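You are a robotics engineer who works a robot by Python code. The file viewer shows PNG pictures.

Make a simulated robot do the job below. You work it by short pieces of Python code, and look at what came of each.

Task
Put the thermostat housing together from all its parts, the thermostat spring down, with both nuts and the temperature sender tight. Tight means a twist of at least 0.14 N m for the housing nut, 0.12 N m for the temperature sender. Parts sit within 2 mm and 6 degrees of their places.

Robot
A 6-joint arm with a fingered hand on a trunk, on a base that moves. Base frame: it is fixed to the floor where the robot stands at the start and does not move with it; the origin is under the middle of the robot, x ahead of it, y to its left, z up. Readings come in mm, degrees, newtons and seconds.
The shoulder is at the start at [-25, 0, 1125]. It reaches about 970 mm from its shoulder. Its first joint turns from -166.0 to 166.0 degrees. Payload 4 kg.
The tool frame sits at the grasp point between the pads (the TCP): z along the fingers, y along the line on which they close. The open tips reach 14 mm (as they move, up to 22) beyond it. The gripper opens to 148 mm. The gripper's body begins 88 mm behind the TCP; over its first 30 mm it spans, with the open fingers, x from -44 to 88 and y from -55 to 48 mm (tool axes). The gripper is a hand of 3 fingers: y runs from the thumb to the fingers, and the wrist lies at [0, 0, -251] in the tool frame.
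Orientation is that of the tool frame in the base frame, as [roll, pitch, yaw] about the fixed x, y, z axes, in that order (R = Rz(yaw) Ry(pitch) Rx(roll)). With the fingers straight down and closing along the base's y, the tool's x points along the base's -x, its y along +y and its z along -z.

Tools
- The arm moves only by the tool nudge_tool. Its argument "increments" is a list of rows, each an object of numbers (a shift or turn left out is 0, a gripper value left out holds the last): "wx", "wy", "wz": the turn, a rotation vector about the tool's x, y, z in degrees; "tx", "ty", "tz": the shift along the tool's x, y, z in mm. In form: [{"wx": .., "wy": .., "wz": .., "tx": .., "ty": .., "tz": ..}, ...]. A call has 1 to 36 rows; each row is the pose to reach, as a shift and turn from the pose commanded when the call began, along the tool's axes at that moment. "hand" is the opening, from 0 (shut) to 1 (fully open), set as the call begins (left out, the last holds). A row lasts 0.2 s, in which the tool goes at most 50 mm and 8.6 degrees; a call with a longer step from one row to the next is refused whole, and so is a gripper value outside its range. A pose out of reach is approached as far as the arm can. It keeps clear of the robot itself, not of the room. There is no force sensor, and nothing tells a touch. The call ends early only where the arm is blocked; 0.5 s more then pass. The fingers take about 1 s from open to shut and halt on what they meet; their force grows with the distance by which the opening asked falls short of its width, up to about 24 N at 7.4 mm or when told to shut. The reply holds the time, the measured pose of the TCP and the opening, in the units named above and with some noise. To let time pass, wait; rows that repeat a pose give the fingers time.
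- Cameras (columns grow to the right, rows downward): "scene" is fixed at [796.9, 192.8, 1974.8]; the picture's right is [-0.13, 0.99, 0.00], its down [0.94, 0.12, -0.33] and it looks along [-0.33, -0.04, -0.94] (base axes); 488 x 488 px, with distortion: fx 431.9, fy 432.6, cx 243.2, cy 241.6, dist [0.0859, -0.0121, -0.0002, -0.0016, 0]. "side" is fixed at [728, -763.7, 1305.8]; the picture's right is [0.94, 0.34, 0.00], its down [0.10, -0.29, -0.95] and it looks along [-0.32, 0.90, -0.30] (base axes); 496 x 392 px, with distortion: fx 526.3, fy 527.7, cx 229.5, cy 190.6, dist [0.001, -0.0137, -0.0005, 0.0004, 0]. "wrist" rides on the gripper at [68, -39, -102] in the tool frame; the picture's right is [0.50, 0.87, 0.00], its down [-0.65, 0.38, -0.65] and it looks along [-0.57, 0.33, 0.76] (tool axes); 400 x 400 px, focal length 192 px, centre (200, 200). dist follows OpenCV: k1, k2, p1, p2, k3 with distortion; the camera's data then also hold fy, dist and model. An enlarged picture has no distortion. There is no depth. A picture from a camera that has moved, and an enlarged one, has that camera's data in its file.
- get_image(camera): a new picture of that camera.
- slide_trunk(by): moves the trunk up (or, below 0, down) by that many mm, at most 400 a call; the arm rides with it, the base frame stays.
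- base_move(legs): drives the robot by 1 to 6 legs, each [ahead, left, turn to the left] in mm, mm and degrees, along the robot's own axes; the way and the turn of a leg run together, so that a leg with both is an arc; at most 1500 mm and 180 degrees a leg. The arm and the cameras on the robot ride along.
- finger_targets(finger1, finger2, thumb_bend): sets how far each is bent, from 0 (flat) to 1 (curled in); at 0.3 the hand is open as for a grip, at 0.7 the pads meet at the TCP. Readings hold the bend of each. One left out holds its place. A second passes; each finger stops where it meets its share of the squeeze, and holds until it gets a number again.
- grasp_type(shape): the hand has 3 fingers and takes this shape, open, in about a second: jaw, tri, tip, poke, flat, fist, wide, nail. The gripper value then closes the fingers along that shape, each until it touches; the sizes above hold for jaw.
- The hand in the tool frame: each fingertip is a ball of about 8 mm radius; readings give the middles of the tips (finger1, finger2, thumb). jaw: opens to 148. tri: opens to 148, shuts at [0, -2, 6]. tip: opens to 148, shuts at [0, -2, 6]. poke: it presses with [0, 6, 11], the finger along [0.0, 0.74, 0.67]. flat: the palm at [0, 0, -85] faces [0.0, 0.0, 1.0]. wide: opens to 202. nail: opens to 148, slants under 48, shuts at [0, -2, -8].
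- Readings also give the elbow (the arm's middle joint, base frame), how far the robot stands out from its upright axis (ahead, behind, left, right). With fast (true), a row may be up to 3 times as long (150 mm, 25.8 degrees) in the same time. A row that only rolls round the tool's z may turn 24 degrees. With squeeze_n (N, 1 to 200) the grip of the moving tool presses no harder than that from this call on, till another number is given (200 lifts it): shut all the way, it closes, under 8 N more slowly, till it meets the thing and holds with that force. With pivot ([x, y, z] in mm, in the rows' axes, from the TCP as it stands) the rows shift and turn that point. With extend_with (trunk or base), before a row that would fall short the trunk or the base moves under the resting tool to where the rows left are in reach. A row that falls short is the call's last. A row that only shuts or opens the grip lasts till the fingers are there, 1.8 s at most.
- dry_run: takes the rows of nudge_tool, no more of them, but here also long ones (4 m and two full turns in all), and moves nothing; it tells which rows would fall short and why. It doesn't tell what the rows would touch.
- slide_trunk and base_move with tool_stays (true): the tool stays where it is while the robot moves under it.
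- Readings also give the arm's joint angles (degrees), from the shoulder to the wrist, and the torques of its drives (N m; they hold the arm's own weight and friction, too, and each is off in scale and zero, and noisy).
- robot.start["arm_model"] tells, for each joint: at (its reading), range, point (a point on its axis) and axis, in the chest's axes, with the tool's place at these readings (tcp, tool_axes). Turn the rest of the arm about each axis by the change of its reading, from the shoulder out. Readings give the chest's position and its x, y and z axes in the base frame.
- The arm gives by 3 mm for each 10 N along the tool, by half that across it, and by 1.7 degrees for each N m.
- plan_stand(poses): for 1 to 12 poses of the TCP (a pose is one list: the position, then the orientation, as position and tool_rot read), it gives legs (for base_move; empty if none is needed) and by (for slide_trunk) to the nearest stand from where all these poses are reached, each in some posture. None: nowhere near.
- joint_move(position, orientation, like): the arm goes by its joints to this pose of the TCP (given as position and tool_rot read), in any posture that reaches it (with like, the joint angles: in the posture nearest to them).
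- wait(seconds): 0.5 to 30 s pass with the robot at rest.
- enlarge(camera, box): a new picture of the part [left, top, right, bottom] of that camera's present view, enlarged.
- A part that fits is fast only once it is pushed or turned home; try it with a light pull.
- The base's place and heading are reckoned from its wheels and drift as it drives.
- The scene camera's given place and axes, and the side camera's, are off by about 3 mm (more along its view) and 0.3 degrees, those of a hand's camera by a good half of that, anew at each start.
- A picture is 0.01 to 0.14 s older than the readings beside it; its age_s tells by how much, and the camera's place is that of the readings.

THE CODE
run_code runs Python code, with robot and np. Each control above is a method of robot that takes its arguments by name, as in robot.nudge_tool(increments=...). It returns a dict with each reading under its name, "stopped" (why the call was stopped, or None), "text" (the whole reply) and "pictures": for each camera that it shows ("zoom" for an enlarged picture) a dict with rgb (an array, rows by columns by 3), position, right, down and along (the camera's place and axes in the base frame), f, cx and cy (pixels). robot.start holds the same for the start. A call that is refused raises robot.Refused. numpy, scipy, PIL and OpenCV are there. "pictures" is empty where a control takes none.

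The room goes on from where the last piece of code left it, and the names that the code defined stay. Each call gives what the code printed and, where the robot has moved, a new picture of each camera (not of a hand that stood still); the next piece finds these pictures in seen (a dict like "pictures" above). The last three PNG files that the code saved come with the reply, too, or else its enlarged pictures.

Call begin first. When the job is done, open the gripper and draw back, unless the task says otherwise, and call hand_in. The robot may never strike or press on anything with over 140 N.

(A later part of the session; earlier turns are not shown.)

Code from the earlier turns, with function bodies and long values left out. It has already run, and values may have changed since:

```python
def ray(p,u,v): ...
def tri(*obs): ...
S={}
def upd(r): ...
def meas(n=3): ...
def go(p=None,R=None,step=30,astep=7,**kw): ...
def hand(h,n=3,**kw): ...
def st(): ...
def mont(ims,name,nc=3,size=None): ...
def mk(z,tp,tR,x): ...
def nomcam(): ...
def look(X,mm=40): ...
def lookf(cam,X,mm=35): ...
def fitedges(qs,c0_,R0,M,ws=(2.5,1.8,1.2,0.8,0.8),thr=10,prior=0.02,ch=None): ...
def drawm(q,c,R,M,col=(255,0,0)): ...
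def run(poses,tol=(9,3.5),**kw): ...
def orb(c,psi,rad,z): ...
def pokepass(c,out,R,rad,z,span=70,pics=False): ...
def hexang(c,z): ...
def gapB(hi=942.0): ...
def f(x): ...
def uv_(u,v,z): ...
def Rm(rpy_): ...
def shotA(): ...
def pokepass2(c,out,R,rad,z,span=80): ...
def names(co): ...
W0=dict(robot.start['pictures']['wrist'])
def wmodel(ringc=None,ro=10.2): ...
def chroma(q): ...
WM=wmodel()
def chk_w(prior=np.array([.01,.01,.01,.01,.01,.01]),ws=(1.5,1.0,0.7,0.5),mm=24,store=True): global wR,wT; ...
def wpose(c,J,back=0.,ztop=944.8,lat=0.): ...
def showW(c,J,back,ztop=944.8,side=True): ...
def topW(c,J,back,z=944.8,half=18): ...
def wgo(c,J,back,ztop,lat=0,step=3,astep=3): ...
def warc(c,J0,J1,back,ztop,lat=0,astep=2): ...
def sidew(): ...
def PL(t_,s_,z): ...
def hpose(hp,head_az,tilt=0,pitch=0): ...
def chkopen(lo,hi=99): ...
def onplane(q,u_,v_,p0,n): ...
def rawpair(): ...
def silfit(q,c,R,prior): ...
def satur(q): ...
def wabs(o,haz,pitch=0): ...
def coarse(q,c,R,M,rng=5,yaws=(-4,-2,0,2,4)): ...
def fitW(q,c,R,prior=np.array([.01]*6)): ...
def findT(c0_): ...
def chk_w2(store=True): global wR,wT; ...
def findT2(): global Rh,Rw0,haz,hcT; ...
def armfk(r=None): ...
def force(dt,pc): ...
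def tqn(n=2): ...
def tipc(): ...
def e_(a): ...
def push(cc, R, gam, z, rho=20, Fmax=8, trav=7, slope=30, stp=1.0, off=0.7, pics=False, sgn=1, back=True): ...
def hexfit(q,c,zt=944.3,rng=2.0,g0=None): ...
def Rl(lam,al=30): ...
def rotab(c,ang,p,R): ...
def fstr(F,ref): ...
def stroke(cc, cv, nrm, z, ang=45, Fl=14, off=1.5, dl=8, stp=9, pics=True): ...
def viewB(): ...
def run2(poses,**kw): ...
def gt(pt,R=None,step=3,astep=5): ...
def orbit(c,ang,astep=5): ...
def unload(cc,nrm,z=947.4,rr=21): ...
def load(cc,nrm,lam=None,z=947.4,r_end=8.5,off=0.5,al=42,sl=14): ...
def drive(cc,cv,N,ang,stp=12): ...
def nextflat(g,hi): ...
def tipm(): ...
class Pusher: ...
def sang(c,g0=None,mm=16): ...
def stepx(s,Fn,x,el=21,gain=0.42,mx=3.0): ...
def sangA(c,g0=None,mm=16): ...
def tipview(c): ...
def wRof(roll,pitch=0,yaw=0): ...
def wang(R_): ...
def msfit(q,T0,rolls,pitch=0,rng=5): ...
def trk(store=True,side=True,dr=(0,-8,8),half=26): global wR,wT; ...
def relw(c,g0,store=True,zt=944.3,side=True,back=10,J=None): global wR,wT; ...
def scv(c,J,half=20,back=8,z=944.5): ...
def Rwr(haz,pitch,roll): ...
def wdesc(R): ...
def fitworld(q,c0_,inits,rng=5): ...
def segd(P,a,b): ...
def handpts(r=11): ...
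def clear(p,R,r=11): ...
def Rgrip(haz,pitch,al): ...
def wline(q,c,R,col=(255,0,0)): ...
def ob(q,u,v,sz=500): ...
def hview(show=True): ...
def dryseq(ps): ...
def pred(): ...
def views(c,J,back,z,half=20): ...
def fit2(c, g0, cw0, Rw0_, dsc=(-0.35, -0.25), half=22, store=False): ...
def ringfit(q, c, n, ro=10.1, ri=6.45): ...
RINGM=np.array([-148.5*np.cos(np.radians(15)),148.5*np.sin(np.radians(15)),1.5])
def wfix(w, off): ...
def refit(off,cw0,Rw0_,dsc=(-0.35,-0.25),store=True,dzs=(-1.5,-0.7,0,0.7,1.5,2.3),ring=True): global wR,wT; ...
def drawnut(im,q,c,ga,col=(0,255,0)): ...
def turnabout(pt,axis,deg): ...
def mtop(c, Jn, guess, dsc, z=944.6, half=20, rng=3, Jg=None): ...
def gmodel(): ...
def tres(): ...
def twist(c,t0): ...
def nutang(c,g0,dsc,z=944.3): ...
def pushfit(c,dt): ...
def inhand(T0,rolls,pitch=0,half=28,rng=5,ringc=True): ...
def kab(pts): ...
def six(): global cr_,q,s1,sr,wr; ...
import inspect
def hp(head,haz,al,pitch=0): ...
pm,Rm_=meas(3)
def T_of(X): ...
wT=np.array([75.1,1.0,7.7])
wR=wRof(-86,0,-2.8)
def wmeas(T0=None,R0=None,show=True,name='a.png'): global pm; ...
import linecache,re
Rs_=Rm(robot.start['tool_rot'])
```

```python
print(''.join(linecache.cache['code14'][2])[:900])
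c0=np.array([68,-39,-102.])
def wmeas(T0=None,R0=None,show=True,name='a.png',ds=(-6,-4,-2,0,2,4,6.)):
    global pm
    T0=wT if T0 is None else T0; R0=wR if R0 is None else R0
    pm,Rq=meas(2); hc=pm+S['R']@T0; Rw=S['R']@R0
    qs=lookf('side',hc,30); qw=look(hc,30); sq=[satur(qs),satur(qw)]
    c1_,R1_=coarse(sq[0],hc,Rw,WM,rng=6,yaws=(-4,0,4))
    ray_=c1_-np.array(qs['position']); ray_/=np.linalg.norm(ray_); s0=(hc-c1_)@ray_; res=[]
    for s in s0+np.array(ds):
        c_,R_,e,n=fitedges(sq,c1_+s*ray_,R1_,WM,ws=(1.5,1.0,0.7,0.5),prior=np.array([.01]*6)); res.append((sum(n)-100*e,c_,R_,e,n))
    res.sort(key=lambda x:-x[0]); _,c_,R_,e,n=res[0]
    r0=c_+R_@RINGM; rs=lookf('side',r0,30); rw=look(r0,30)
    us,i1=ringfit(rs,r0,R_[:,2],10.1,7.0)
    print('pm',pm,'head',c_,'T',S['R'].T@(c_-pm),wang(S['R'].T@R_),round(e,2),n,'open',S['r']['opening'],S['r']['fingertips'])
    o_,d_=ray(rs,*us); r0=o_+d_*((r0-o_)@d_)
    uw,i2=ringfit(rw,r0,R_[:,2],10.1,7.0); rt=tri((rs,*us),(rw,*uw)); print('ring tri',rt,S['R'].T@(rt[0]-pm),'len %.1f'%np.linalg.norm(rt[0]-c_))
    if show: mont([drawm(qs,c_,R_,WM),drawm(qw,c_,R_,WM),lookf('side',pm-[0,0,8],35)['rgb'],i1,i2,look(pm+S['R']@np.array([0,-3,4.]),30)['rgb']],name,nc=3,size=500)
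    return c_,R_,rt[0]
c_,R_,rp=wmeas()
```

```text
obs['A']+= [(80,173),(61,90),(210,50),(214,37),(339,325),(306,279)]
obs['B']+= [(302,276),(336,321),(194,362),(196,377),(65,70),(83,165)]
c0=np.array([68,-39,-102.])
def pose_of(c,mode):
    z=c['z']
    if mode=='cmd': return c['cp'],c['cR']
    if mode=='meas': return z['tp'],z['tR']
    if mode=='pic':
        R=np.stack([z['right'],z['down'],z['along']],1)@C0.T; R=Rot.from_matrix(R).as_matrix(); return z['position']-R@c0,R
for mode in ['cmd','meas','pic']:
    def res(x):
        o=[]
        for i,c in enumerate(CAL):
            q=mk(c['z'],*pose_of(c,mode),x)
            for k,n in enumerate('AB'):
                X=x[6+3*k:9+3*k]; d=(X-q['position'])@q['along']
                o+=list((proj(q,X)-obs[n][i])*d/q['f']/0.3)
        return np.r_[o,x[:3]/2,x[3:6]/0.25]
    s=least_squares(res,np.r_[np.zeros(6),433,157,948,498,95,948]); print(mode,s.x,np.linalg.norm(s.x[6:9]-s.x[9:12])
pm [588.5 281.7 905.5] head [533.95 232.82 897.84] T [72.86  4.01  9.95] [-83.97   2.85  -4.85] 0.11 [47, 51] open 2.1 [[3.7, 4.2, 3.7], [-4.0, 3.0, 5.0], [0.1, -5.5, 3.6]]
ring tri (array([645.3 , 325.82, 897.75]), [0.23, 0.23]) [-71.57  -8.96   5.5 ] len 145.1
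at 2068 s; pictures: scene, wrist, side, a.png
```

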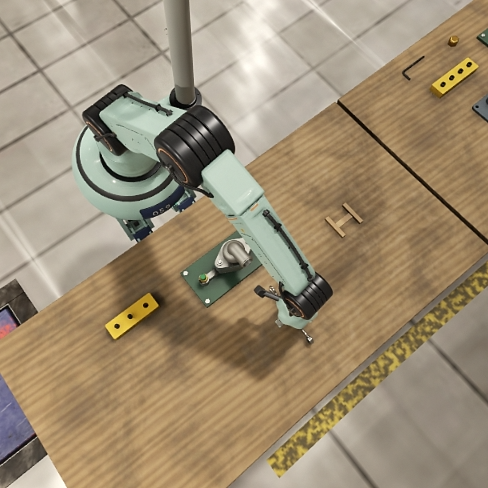

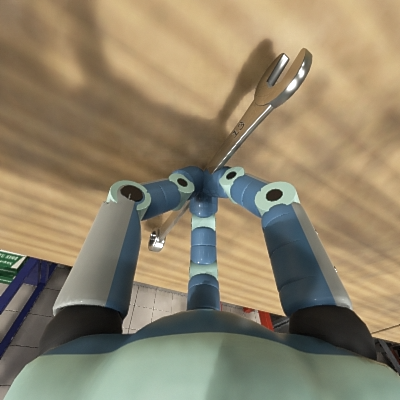

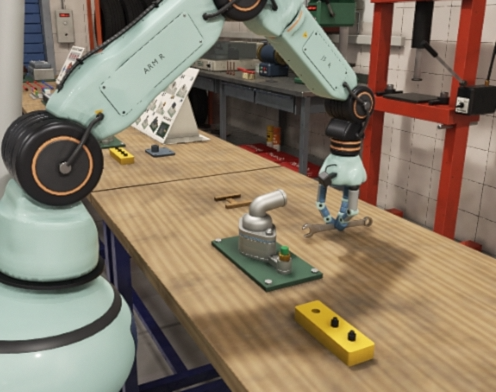

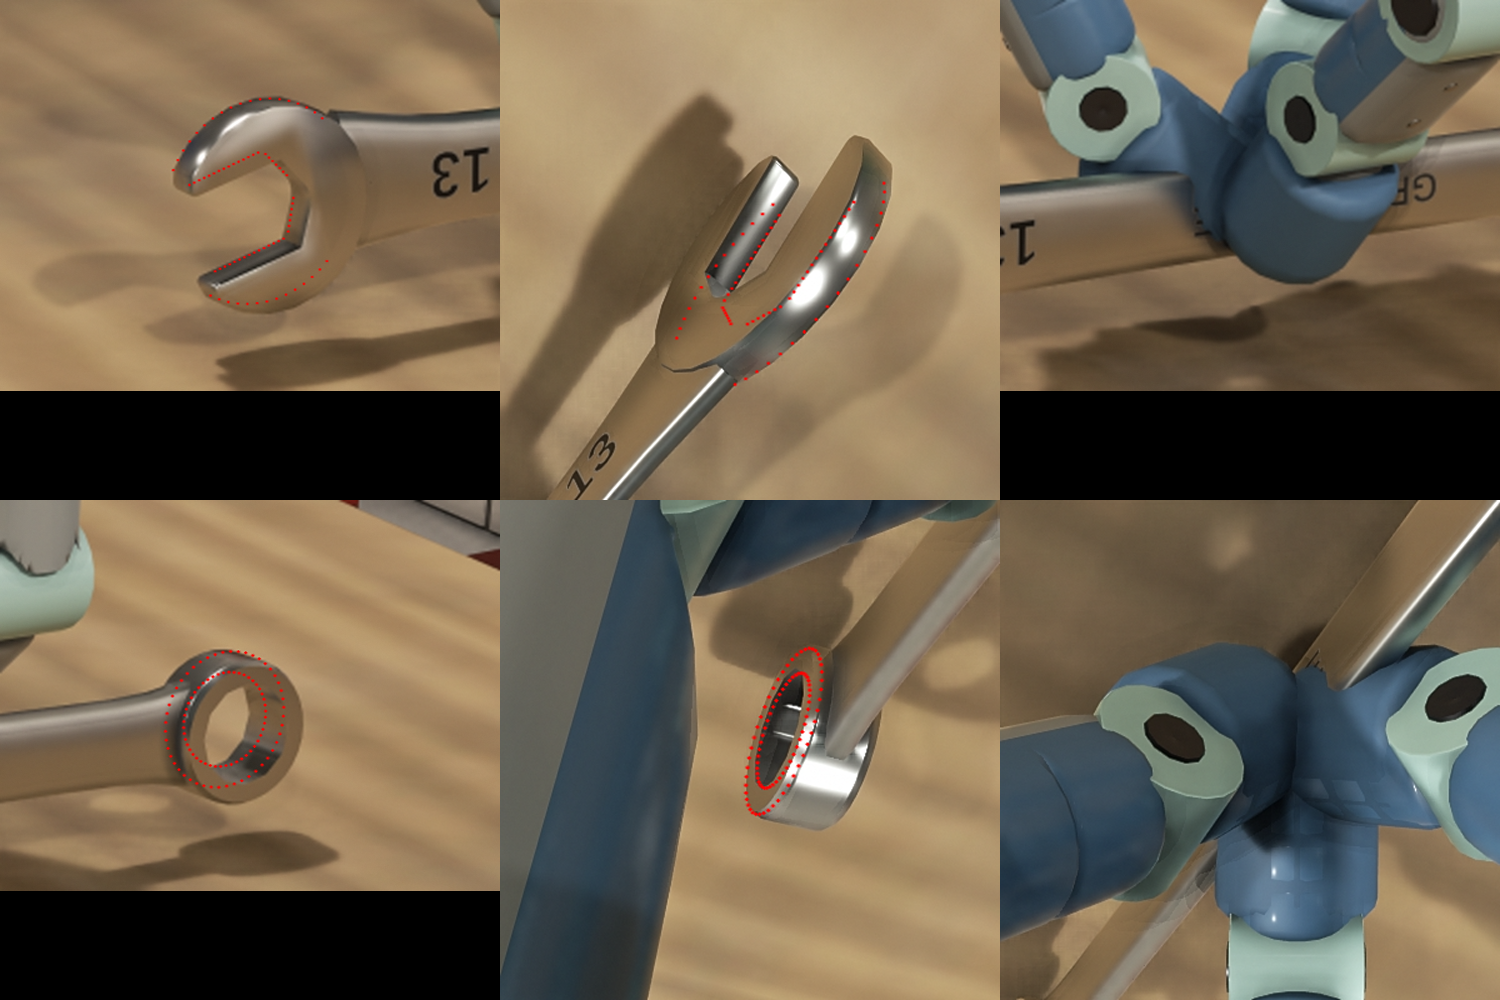

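```python
ks=sorted([k for k in linecache.cache if str(k).startswith('code')],key=lambda k:int(k[4:]))
print(len(ks),ks[-1])
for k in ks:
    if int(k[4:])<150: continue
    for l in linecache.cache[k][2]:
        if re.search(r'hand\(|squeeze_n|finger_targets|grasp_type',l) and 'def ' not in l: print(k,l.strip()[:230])
```

```text
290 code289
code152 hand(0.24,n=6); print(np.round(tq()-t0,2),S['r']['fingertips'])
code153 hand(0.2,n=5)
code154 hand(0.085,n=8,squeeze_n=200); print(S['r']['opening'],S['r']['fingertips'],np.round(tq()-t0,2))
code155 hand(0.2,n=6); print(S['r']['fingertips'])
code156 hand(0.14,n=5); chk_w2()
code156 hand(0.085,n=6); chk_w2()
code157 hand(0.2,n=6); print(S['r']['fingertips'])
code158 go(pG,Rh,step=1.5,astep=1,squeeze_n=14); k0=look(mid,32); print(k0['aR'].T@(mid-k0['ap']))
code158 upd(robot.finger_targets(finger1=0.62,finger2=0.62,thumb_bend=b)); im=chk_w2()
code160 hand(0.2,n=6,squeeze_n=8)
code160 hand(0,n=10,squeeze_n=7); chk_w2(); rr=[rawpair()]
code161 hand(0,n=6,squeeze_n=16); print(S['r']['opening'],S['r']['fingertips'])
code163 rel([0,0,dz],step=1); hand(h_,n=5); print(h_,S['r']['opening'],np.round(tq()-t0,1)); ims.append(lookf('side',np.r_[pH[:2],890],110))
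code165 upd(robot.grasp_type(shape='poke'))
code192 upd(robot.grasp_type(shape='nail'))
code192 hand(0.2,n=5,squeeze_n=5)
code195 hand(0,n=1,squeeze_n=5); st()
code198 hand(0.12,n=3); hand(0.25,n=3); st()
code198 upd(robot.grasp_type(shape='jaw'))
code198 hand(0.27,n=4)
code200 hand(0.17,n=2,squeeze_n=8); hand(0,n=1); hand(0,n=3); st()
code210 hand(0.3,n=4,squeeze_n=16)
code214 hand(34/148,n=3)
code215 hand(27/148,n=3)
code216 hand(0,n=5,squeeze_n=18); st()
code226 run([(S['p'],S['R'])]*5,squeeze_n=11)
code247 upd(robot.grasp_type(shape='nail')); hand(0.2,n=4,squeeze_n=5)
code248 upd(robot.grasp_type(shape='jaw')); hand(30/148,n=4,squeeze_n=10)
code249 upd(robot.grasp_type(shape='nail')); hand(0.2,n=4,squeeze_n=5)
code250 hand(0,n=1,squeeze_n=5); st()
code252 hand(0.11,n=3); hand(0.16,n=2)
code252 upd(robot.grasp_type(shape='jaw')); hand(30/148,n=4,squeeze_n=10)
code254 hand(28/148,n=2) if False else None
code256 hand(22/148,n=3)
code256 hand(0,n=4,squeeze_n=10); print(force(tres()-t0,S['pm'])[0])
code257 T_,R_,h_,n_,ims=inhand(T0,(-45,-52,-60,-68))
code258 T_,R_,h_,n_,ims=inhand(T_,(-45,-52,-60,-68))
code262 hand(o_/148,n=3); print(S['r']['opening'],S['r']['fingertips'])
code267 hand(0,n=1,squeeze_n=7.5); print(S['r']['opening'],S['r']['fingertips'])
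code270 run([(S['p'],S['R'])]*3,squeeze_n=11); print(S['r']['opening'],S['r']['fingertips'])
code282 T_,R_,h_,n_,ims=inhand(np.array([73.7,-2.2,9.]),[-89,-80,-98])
at 2068 s; pictures: none, as the robot has not moved
```

```python
def tavg(n=2):
    ts=[]
    for i in range(n): upd(robot.wait(seconds=0.5)); ts.append(tres())
    return np.mean(ts,0)
def v3():
    hc=S['pm']+S['R']@wT; rc=S['pm']+S['R']@np.array([-73.6,-7.8,7.2])
    return [lookf('side',hc-[0,0,6],30)['rgb'],lookf('side',S['pm']-[0,0,10],30)['rgb'],lookf('side',rc-[0,0,6],30)['rgb']]
ims=[]
go(S['p']-[0,0,3],step=1); t0=tavg(); st(); ims+=v3()
go(S['p']-[0,0,2.5],step=1); print(force(tavg()-t0,S['pm'])[0]); st(); ims+=v3()
mont(ims,'a.png',nc=3,size=500)
```

```text
pos [588.4 279.9 904. ] err [ 1.4 -2.1  0. ] rerr [ 0.14 -0.   -0.  ] phi 135.0 open 2.1 tips [[3.7, 4.2, 3.7], [-4.0, 3.0, 5.0], [0.1, -5.5, 3.6]] q [-7.3, 38.4, 0.0, 86.2, -0.8, 49.5, -82.9]
[ 0.01  0.01 -0.02]
pos [589.9 282.2 899.9] err [ 2.9  0.2 -1.6] rerr [ 0.14 -0.   -0.  ] phi 135.0 open 2.1 tips [[3.7, 4.2, 3.7], [-4.0, 3.0, 5.0], [0.1, -5.5, 3.6]] q [-7.2, 38.7, 0.0, 86.0, -0.8, 49.3, -83.0]
at 2072 s; pictures: scene, wrist, side, a.png
```

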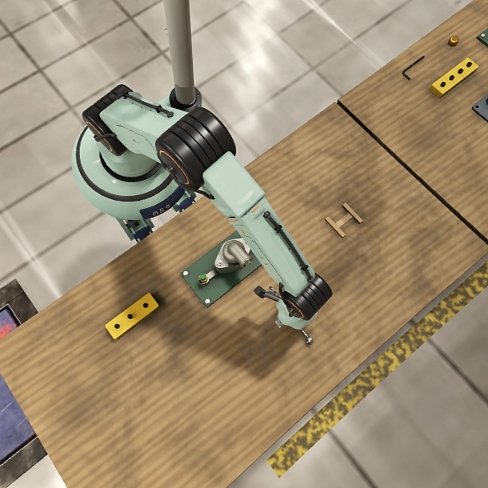

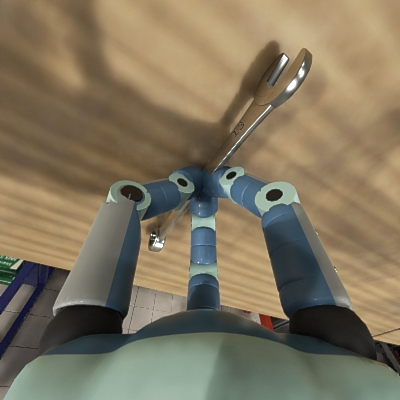

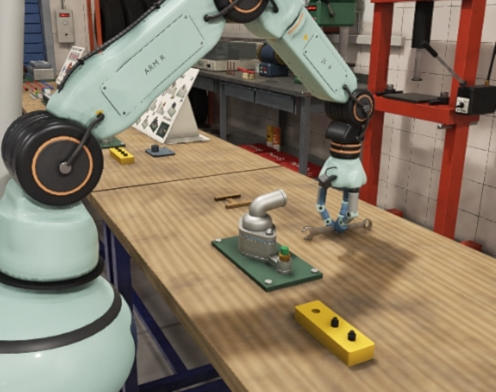

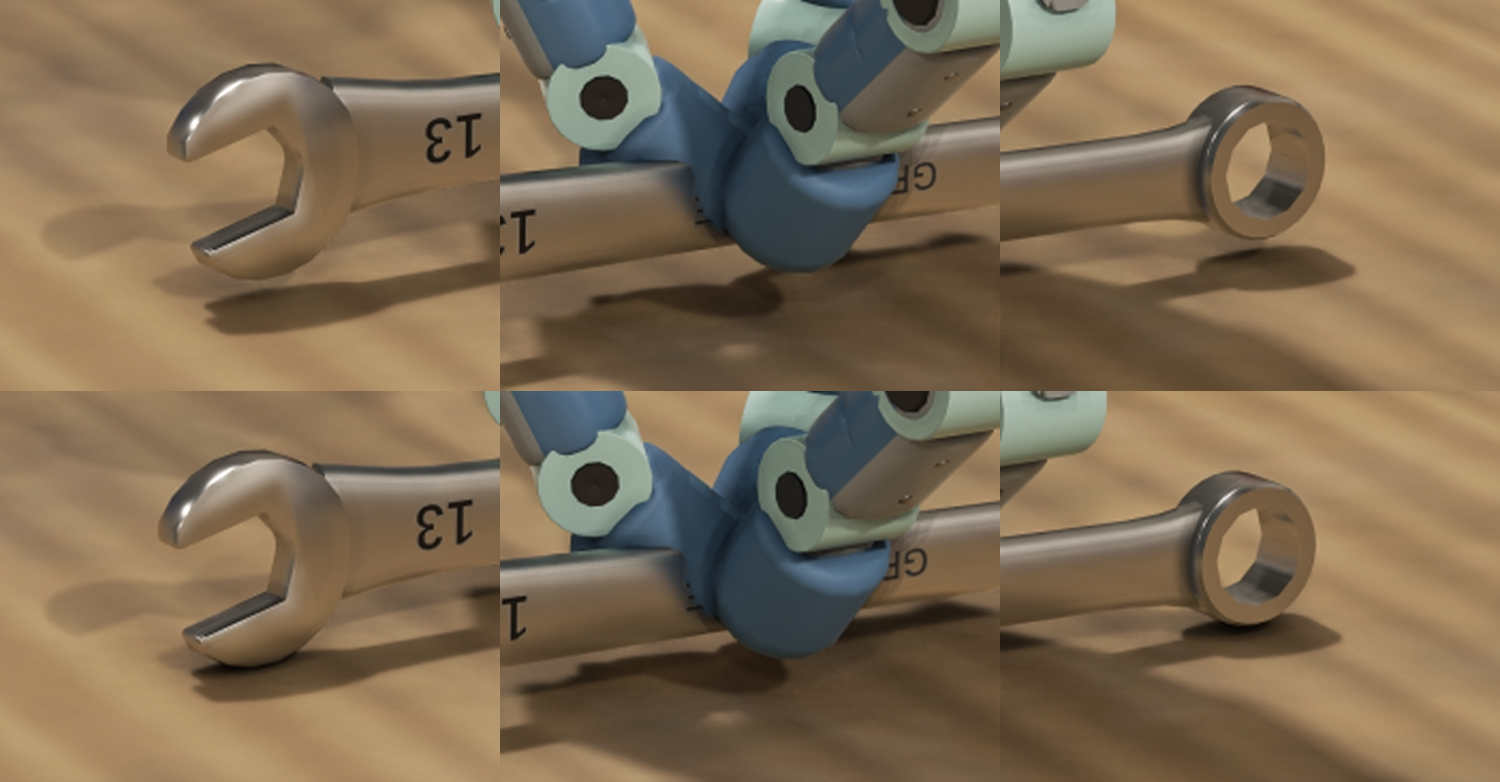

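```python
ims=[]
go(S['p']-[0,0,1.3],step=1); print(force(tavg()-t0,S['pm'])[0]); st(); ims+=v3()
run([(S['p'],S['R'])]*4,squeeze_n=4); print(force(tavg(1)-t0,S['pm'])[0]); st(); ims+=v3()
hand(8/148,n=4); print(force(tavg(1)-t0,S['pm'])[0]); st(); ims+=v3()
mont(ims,'a.png',nc=3,size=500)
```

```text
[-0.02  0.07 -0.23]
pos [589.7 281.  900.1] err [ 2.7 -1.  -0.1] rerr [ 0.14 -0.   -0.  ] phi 135.0 open 2.1 tips [[3.7, 4.2, 3.7], [-4.0, 3.0, 5.0], [0.1, -5.5, 3.6]] q [-7.2, 38.7, 0.0, 86.4, -0.8, 49.1, -83.0]
[-0.18  0.23 -1.16]
pos [589.7 280.9 900.4] err [ 2.7 -1.1  0.2] rerr [ 0.14 -0.   -0.  ] phi 135.0 open 0.8 tips [[4.6, 3.7, 4.1], [-4.1, 3.1, 5.3], [0.2, -6.9, 4.8]] q [-7.2, 38.7, 0.0, 86.4, -0.8, 49.1, -83.0]
[ 0.22  0.02 -0.47]
pos [589.7 281.  900.2] err [ 2.7 -1.   0. ] rerr [ 0.14 -0.   -0.  ] phi 135.0 open 8.2 tips [[9.9, 5.6, 5.7], [-9.9, 6.0, 6.1], [0.4, -11.1, 5.0]] q [-7.2, 38.7, 0.0, 86.4, -0.8, 49.1, -83.0]
at 2077 s; pictures: scene, wrist, side, a.png
```

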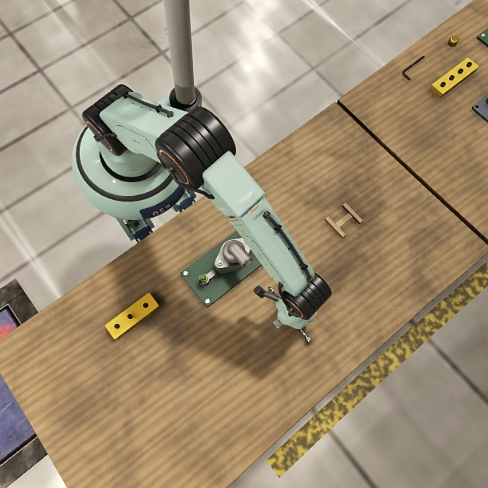

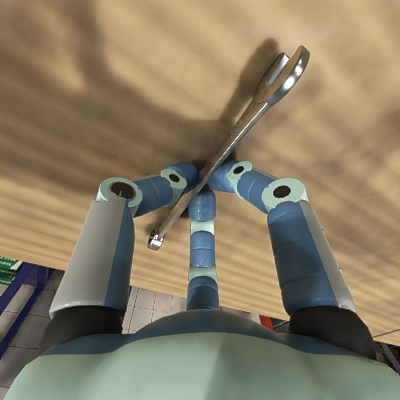

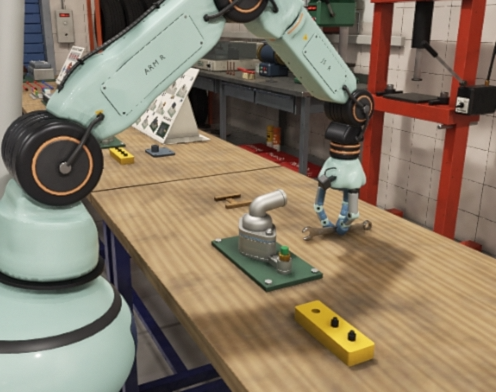

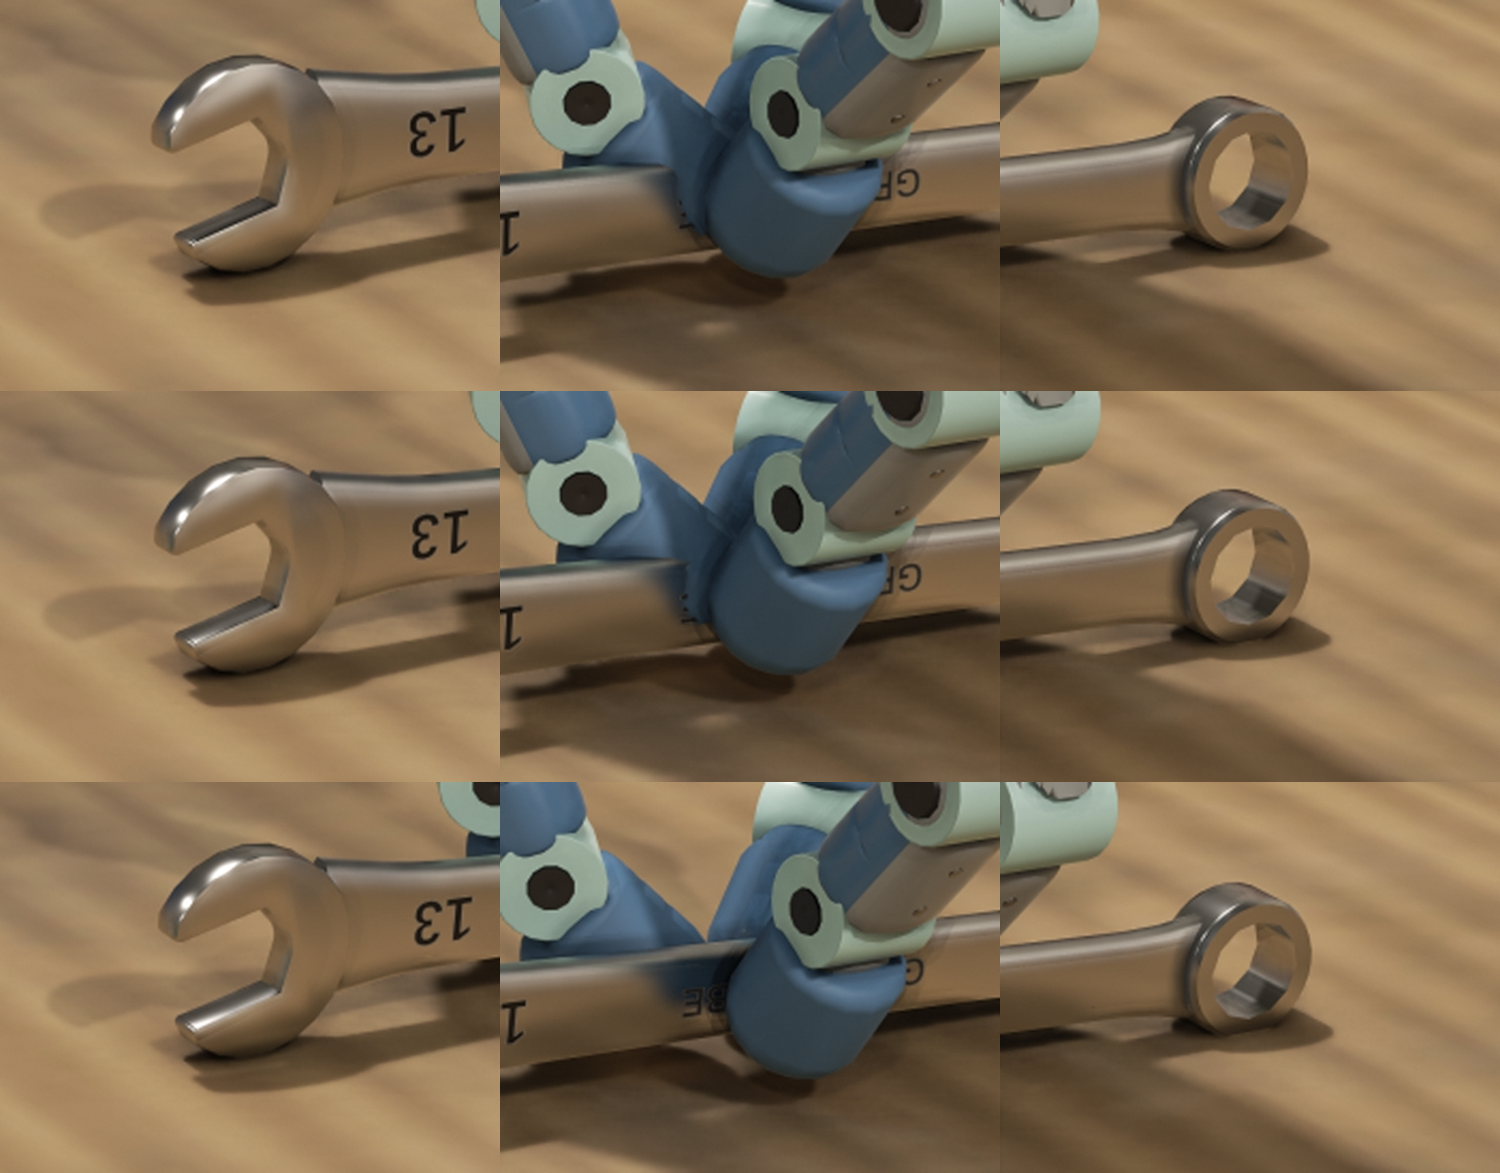

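```python
hand(12/148,n=3); st()
pm,_=meas(3); print(pm)
hc=pm+S['R']@wT; rc=pm+S['R']@np.array([-73.6,-7.8,7.2])
qs=lookf('side',hc,22); qw=look(hc,22); rs=lookf('side',rc,22); rw=look(rc,22); rsc=lookf('scene',rc,22)
mont([qs,qw,lookf('side',pm-[0,0,10],30),rs,rw,rsc],'a.png',nc=3,size=500)
```

```text
pos [589.7 281.  900.2] err [ 2.7 -1.   0. ] rerr [ 0.14 -0.   -0.  ] phi 135.0 open 12.7 tips [[12.3, 6.7, 5.5], [-11.4, 6.9, 5.7], [-0.6, -14.0, 5.0]] q [-7.2, 38.7, 0.0, 86.4, -0.8, 49.1, -83.0]
[589.7  281.   900.27]
at 2079 s; pictures: scene, wrist, side, a.png
```

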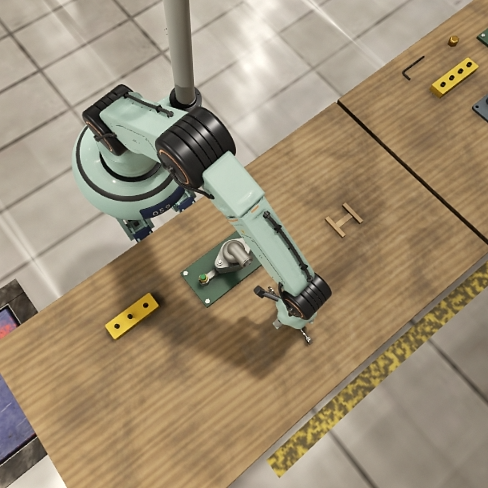

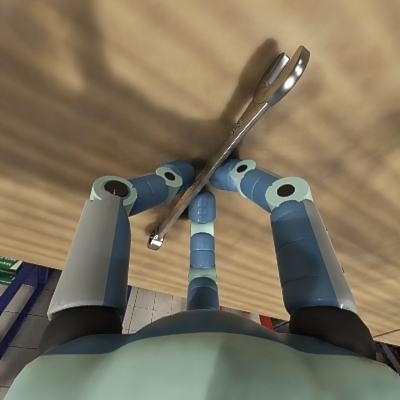

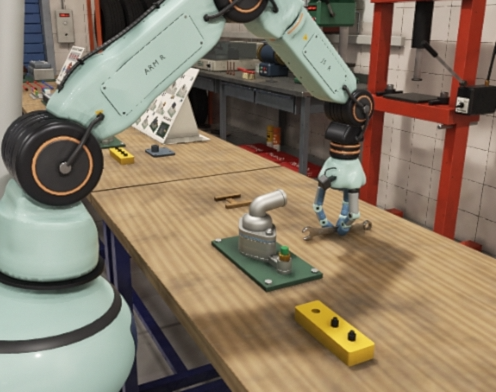

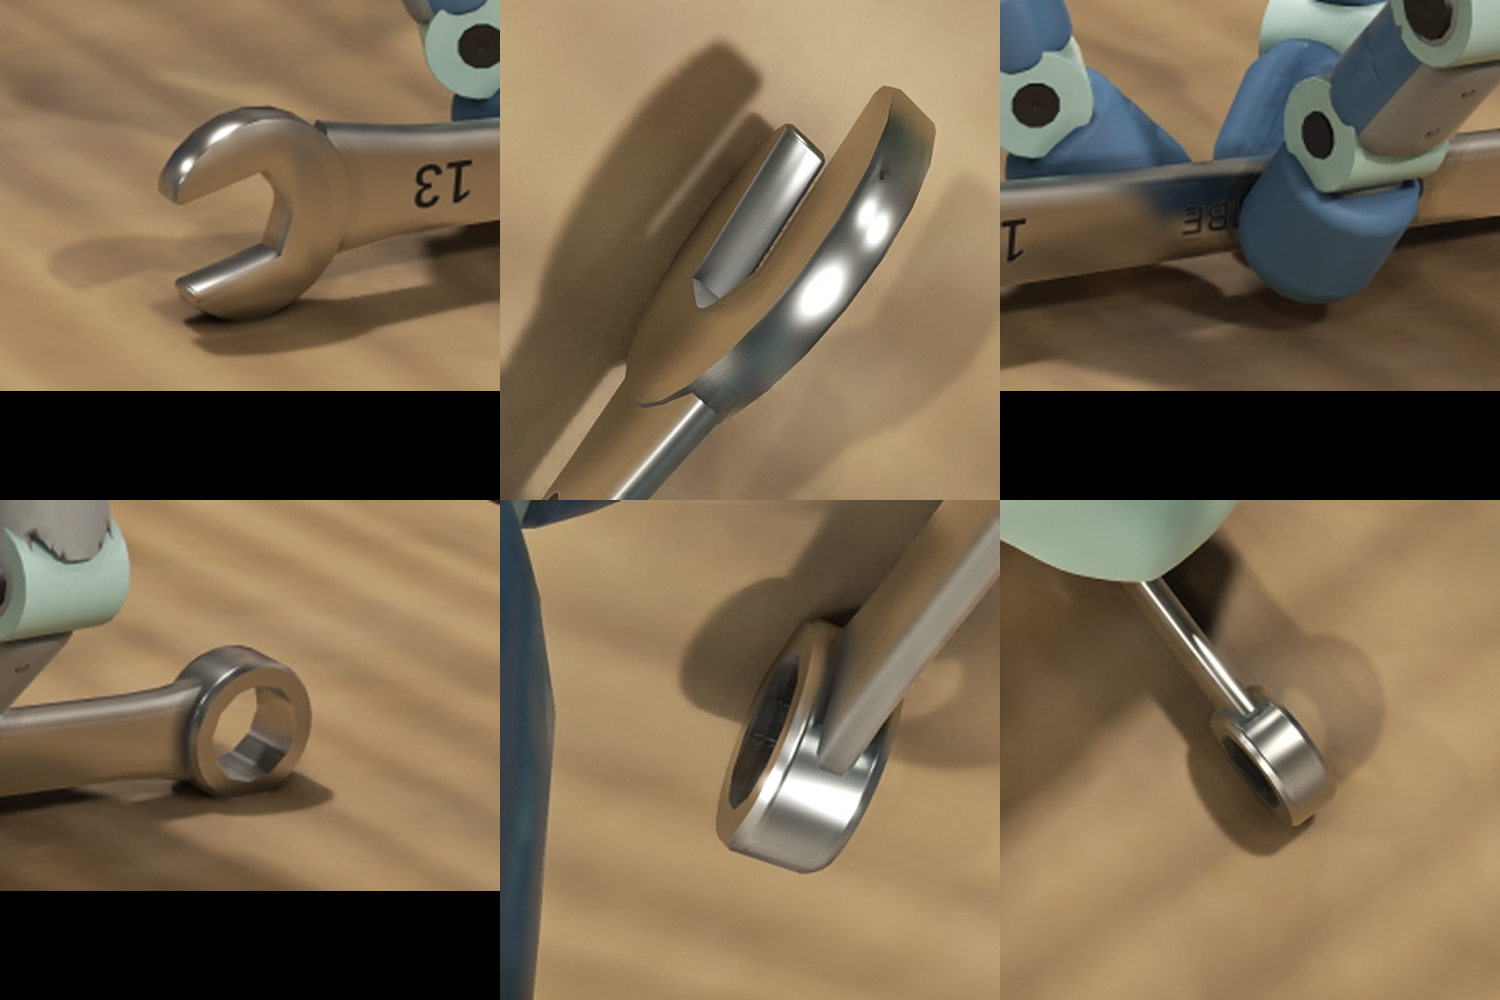

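```python
ra=tri(ob(rs,254,234),ob(rw,265,229),ob(rsc,253,272)); print(ra,T_of(ra[0]))
rb=tri(ob(qs,280,253),ob(qw,194,278)); print(rb,T_of(rb[0]))
Rw=S['R']@wRof(-90,0,-1)
hc0=rb[0]-Rw@np.array([-2.6,-6.75,0]); print(T_of(hc0))
hc0b=rb[0]-Rw@np.array([-2.6,6.75,0]); print(T_of(hc0b))
hc0=max([hc0,hc0b],key=lambda x:x[2])
c_,R_,e,n=fitedges([satur(qs),satur(qw)],hc0,Rw,WM,ws=(1.2,0.8,0.6),prior=np.array([.01]*6)); print(c_,T_of(c_),wang(S['R'].T@R_),e,n)
mont([drawm(q_,c_,R_,WM) for q_ in (qs,qw)],'a.png',size=500,nc=2)
```

```text
(array([647.94, 326.8 , 886.58]), [0.52, 0.7, 0.34]) [-73.96  -8.79  11.37]
(array([539.96, 229.61, 886.72]), [0.28, 0.28]) [71.05 -1.17 15.78]
[71.81 -1.15 22.98]
[75.31 -1.09  9.94]
[536.92 226.76 893.26] [75.42 -1.04  9.38] [-88.26  -1.84   0.12] 0.17845449138078376 [32, 13]
at 2079 s; pictures: a.png
```

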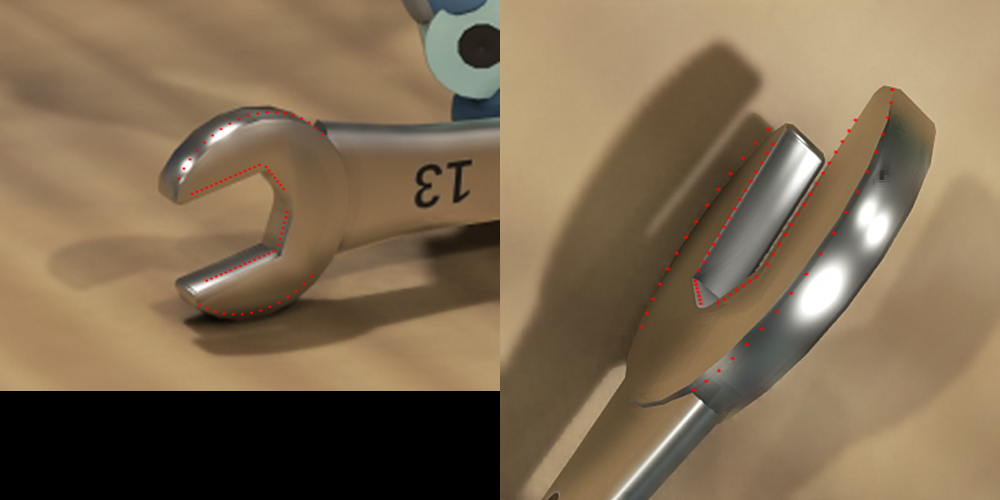

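```python
pG=S['p']+S['R']@np.array([0.8,0.9,0]); RG=Rgrip(222.8,2.3,0)
go(pG,RG,step=1,astep=1); t0=tavg(); st()
ims=[]
for dz in (2.5,1.2,1.0,0.8):
    go(S['p']-[0,0,dz],step=1); F=force(tavg()-t0,S['pm'])[0]; print(dz,F,S['pm'],S['r']['fingertips'])
    ims.append(lookf('side',S['pm']-[0,0,12],25)['rgb'])
    if abs(F[2])>2.0: break
mont(ims,'a.png',nc=2,size=600)
```

```text
pos [586.6 279.3 898.5] err [ 0.8  -2.77 -1.73] rerr [0.08 0.21 0.19] phi 133.0 open 12.8 tips [[12.3, 6.7, 5.5], [-11.4, 6.9, 5.7], [-0.6, -14.0, 5.0]] q [-7.2, 39.0, 0.0, 86.0, -0.5, 49.7, -81.1]
2.5 [ 0.11 -0.05  0.29] [589.1 280.  896.9] [[12.3, 6.7, 5.5], [-11.4, 6.9, 5.7], [-0.6, -14.0, 5.0]]
1.2 [0.1  0.04 0.  ] [587.7 280.8 895.6] [[12.3, 6.7, 5.5], [-11.4, 6.9, 5.7], [-0.6, -14.0, 5.0]]
1.0 [-0.01  0.32 -0.6 ] [588.4 280.7 894.9] [[12.3, 6.7, 5.5], [-11.7, 6.7, 5.9], [-0.6, -14.0, 5.0]]
0.8 [-0.54 -0.13 -2.3 ] [588.6 280.7 894.8] [[12.3, 6.7, 5.5], [-11.7, 6.7, 5.9], [-0.6, -14.0, 5.0]]
at 2087 s; pictures: scene, wrist, side, a.png
```

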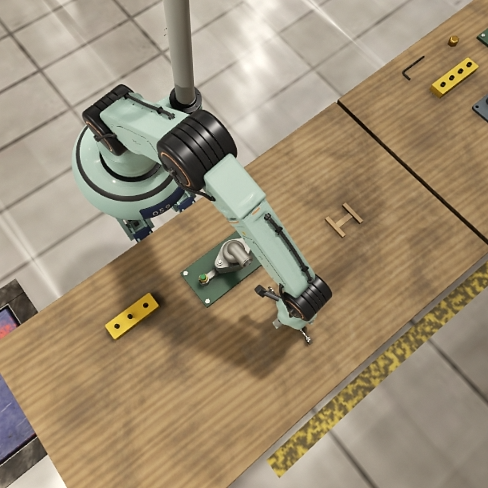

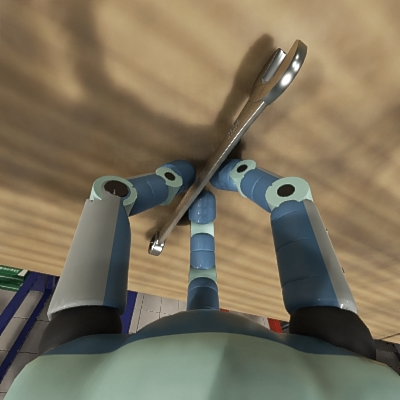

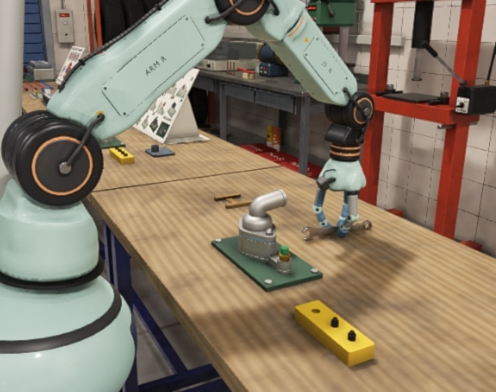

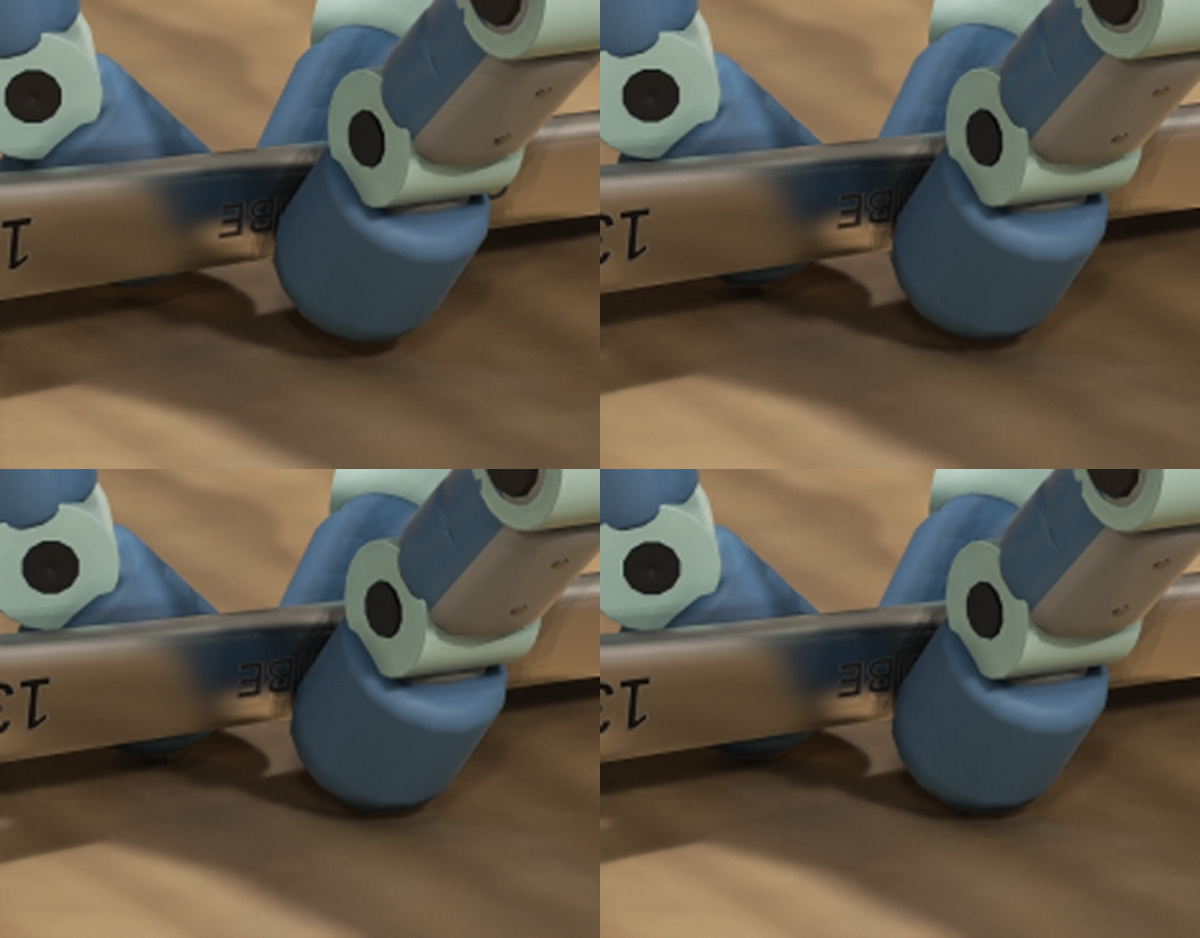

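```python
go(S['p']+[0,0,0.8],step=1); print(force(tavg()-t0,S['pm'])[0],S['pm'])
ims=[]
for o_ in (8,4.5,1.0):
    hand(o_/148,n=4,squeeze_n=9); F=force(tavg(1)-t0,S['pm'])[0]; print(o_,F,S['pm'],S['r']['opening'],S['r']['fingertips'],S['r']['bend'])
    ims+= [lookf('side',S['pm']-[0,0,8],25)['rgb']]+hview(False)
mont(ims,'a.png',nc=3,size=450)
```

```text
[-0.57  0.1  -3.6 ] [588.5 280.7 895.3]
8 [0.15 0.02 0.8 ] [587.3 280.7 893.9] 11.0 [[6.9, 4.2, 2.8], [-5.9, 4.2, 2.4], [0.2, -11.8, 5.3]] [0.71, 0.71, 0.67]
4.5 [ 0.2  -0.13  0.38] [587.3 280.7 894. ] 10.4 [[5.9, 4.4, 2.9], [-6.1, 3.5, 3.0], [0.2, -11.8, 5.3]] [0.71, 0.71, 0.67]
1.0 [ 0.14 -0.14 -0.16] [587.2 280.7 894.2] 9.9 [[5.9, 4.4, 2.9], [-7.1, 4.4, 4.0], [0.2, -11.8, 5.3]] [0.71, 0.71, 0.67]
at 2093 s; pictures: scene, wrist, side, a.png
```

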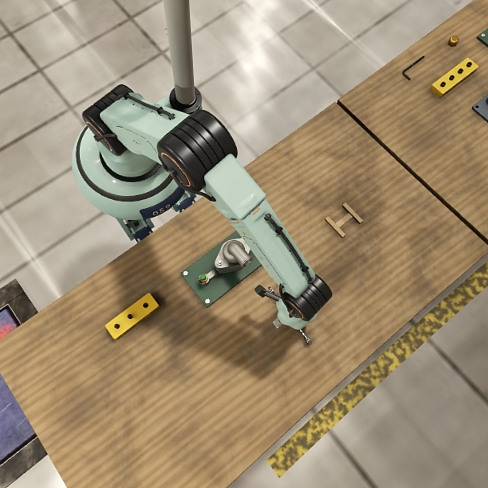

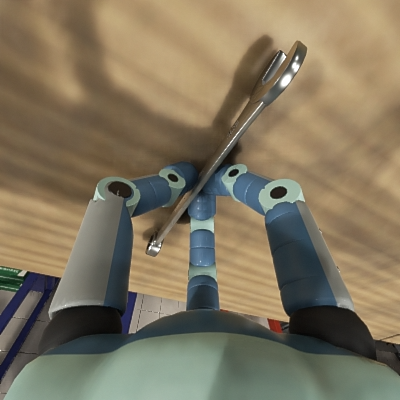

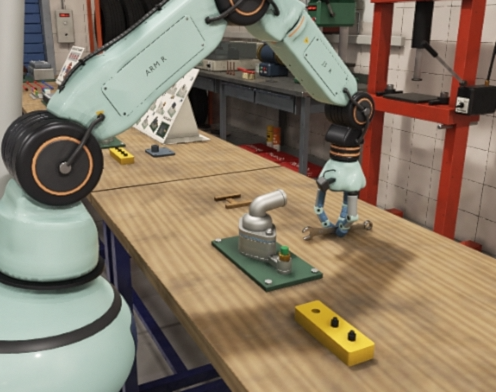

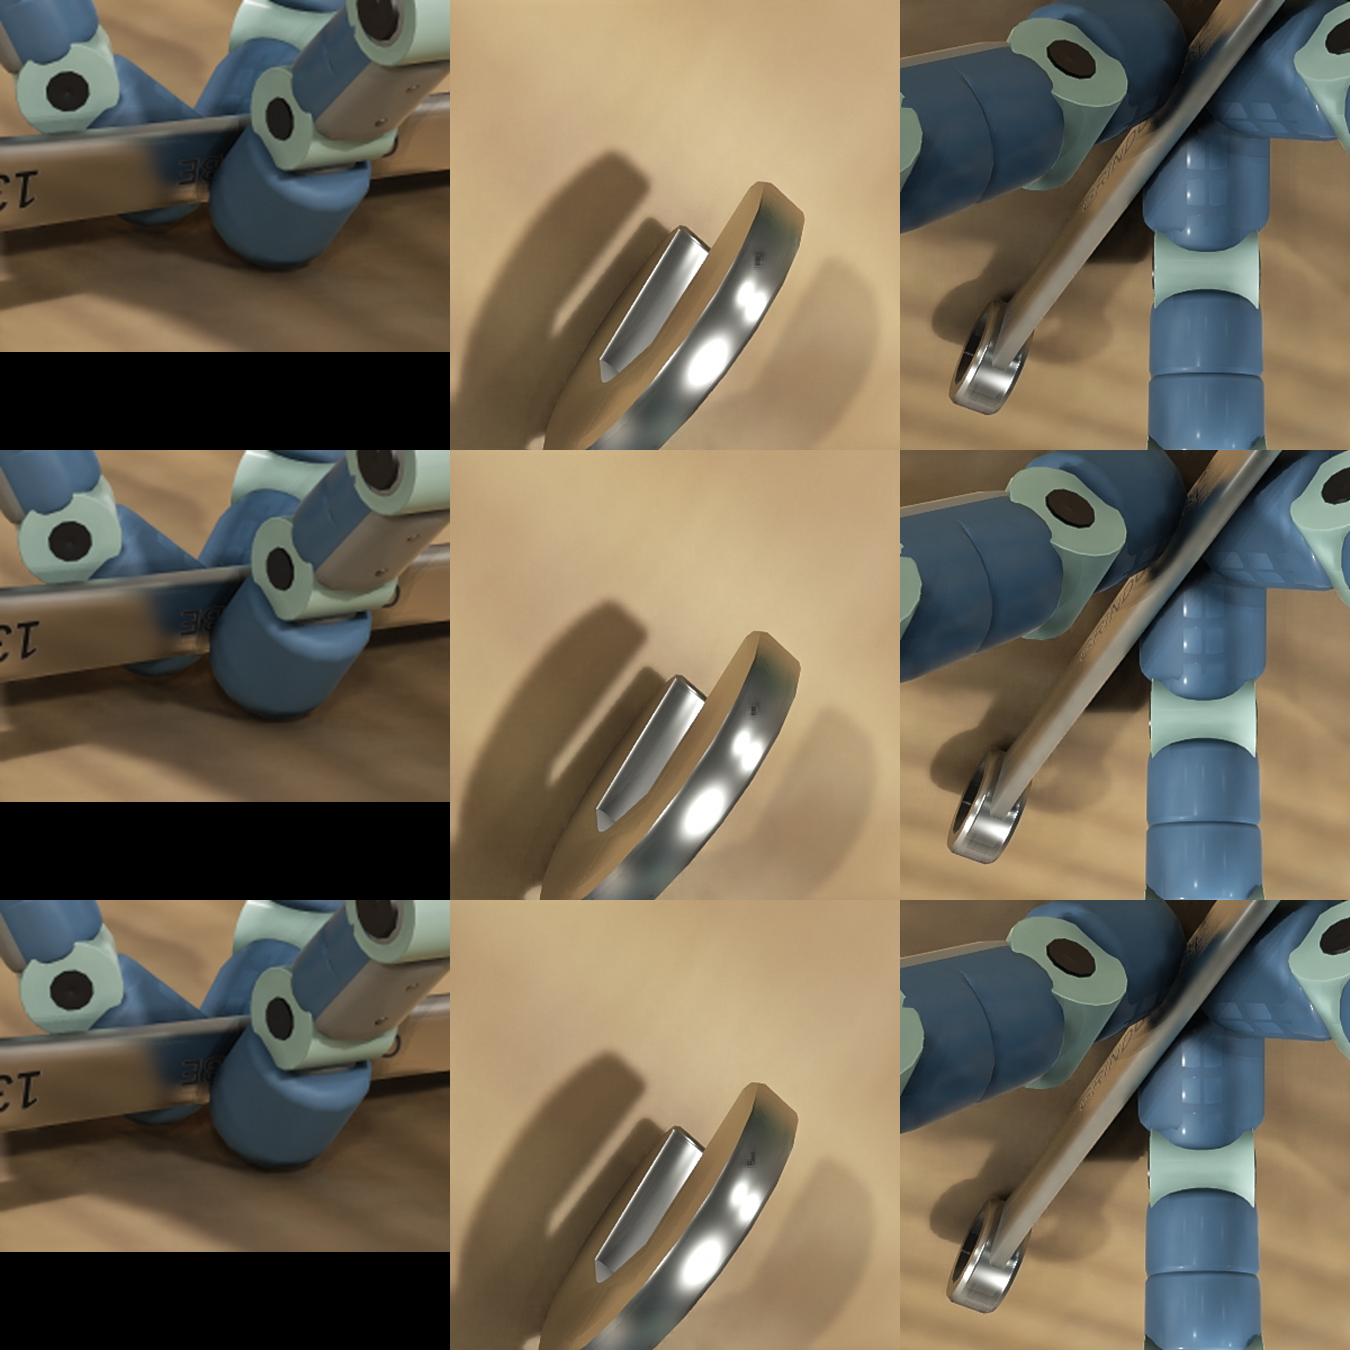

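```python
ims=[]
for dz in (1.5,3.0):
    go(S['p']+[0,0,dz],step=0.75); F=force(tavg(2)-t0,S['pm'])[0]; print(dz,F,S['pm'],S['r']['opening'],S['r']['fingertips'],S['r']['bend'])
    ims+= [lookf('side',S['pm']-[0,0,8],25)['rgb']]+hview(False)
ims+=v3()
mont(ims,'a.png',nc=3,size=450)
```

```text
1.5 [ 0.04 -0.07  0.72] [587.5 280.5 895.2] 9.5 [[6.2, 3.1, 2.8], [-7.1, 3.1, 4.6], [0.2, -11.8, 5.3]] [0.71, 0.71, 0.67]
3.0 [ 0.02 -0.04  0.77] [589.  281.6 898.5] 8.9 [[6.2, 3.1, 2.8], [-7.1, 3.1, 4.6], [0.2, -11.8, 5.3]] [0.71, 0.71, 0.67]
at 2097 s; pictures: scene, wrist, side, a.png
```

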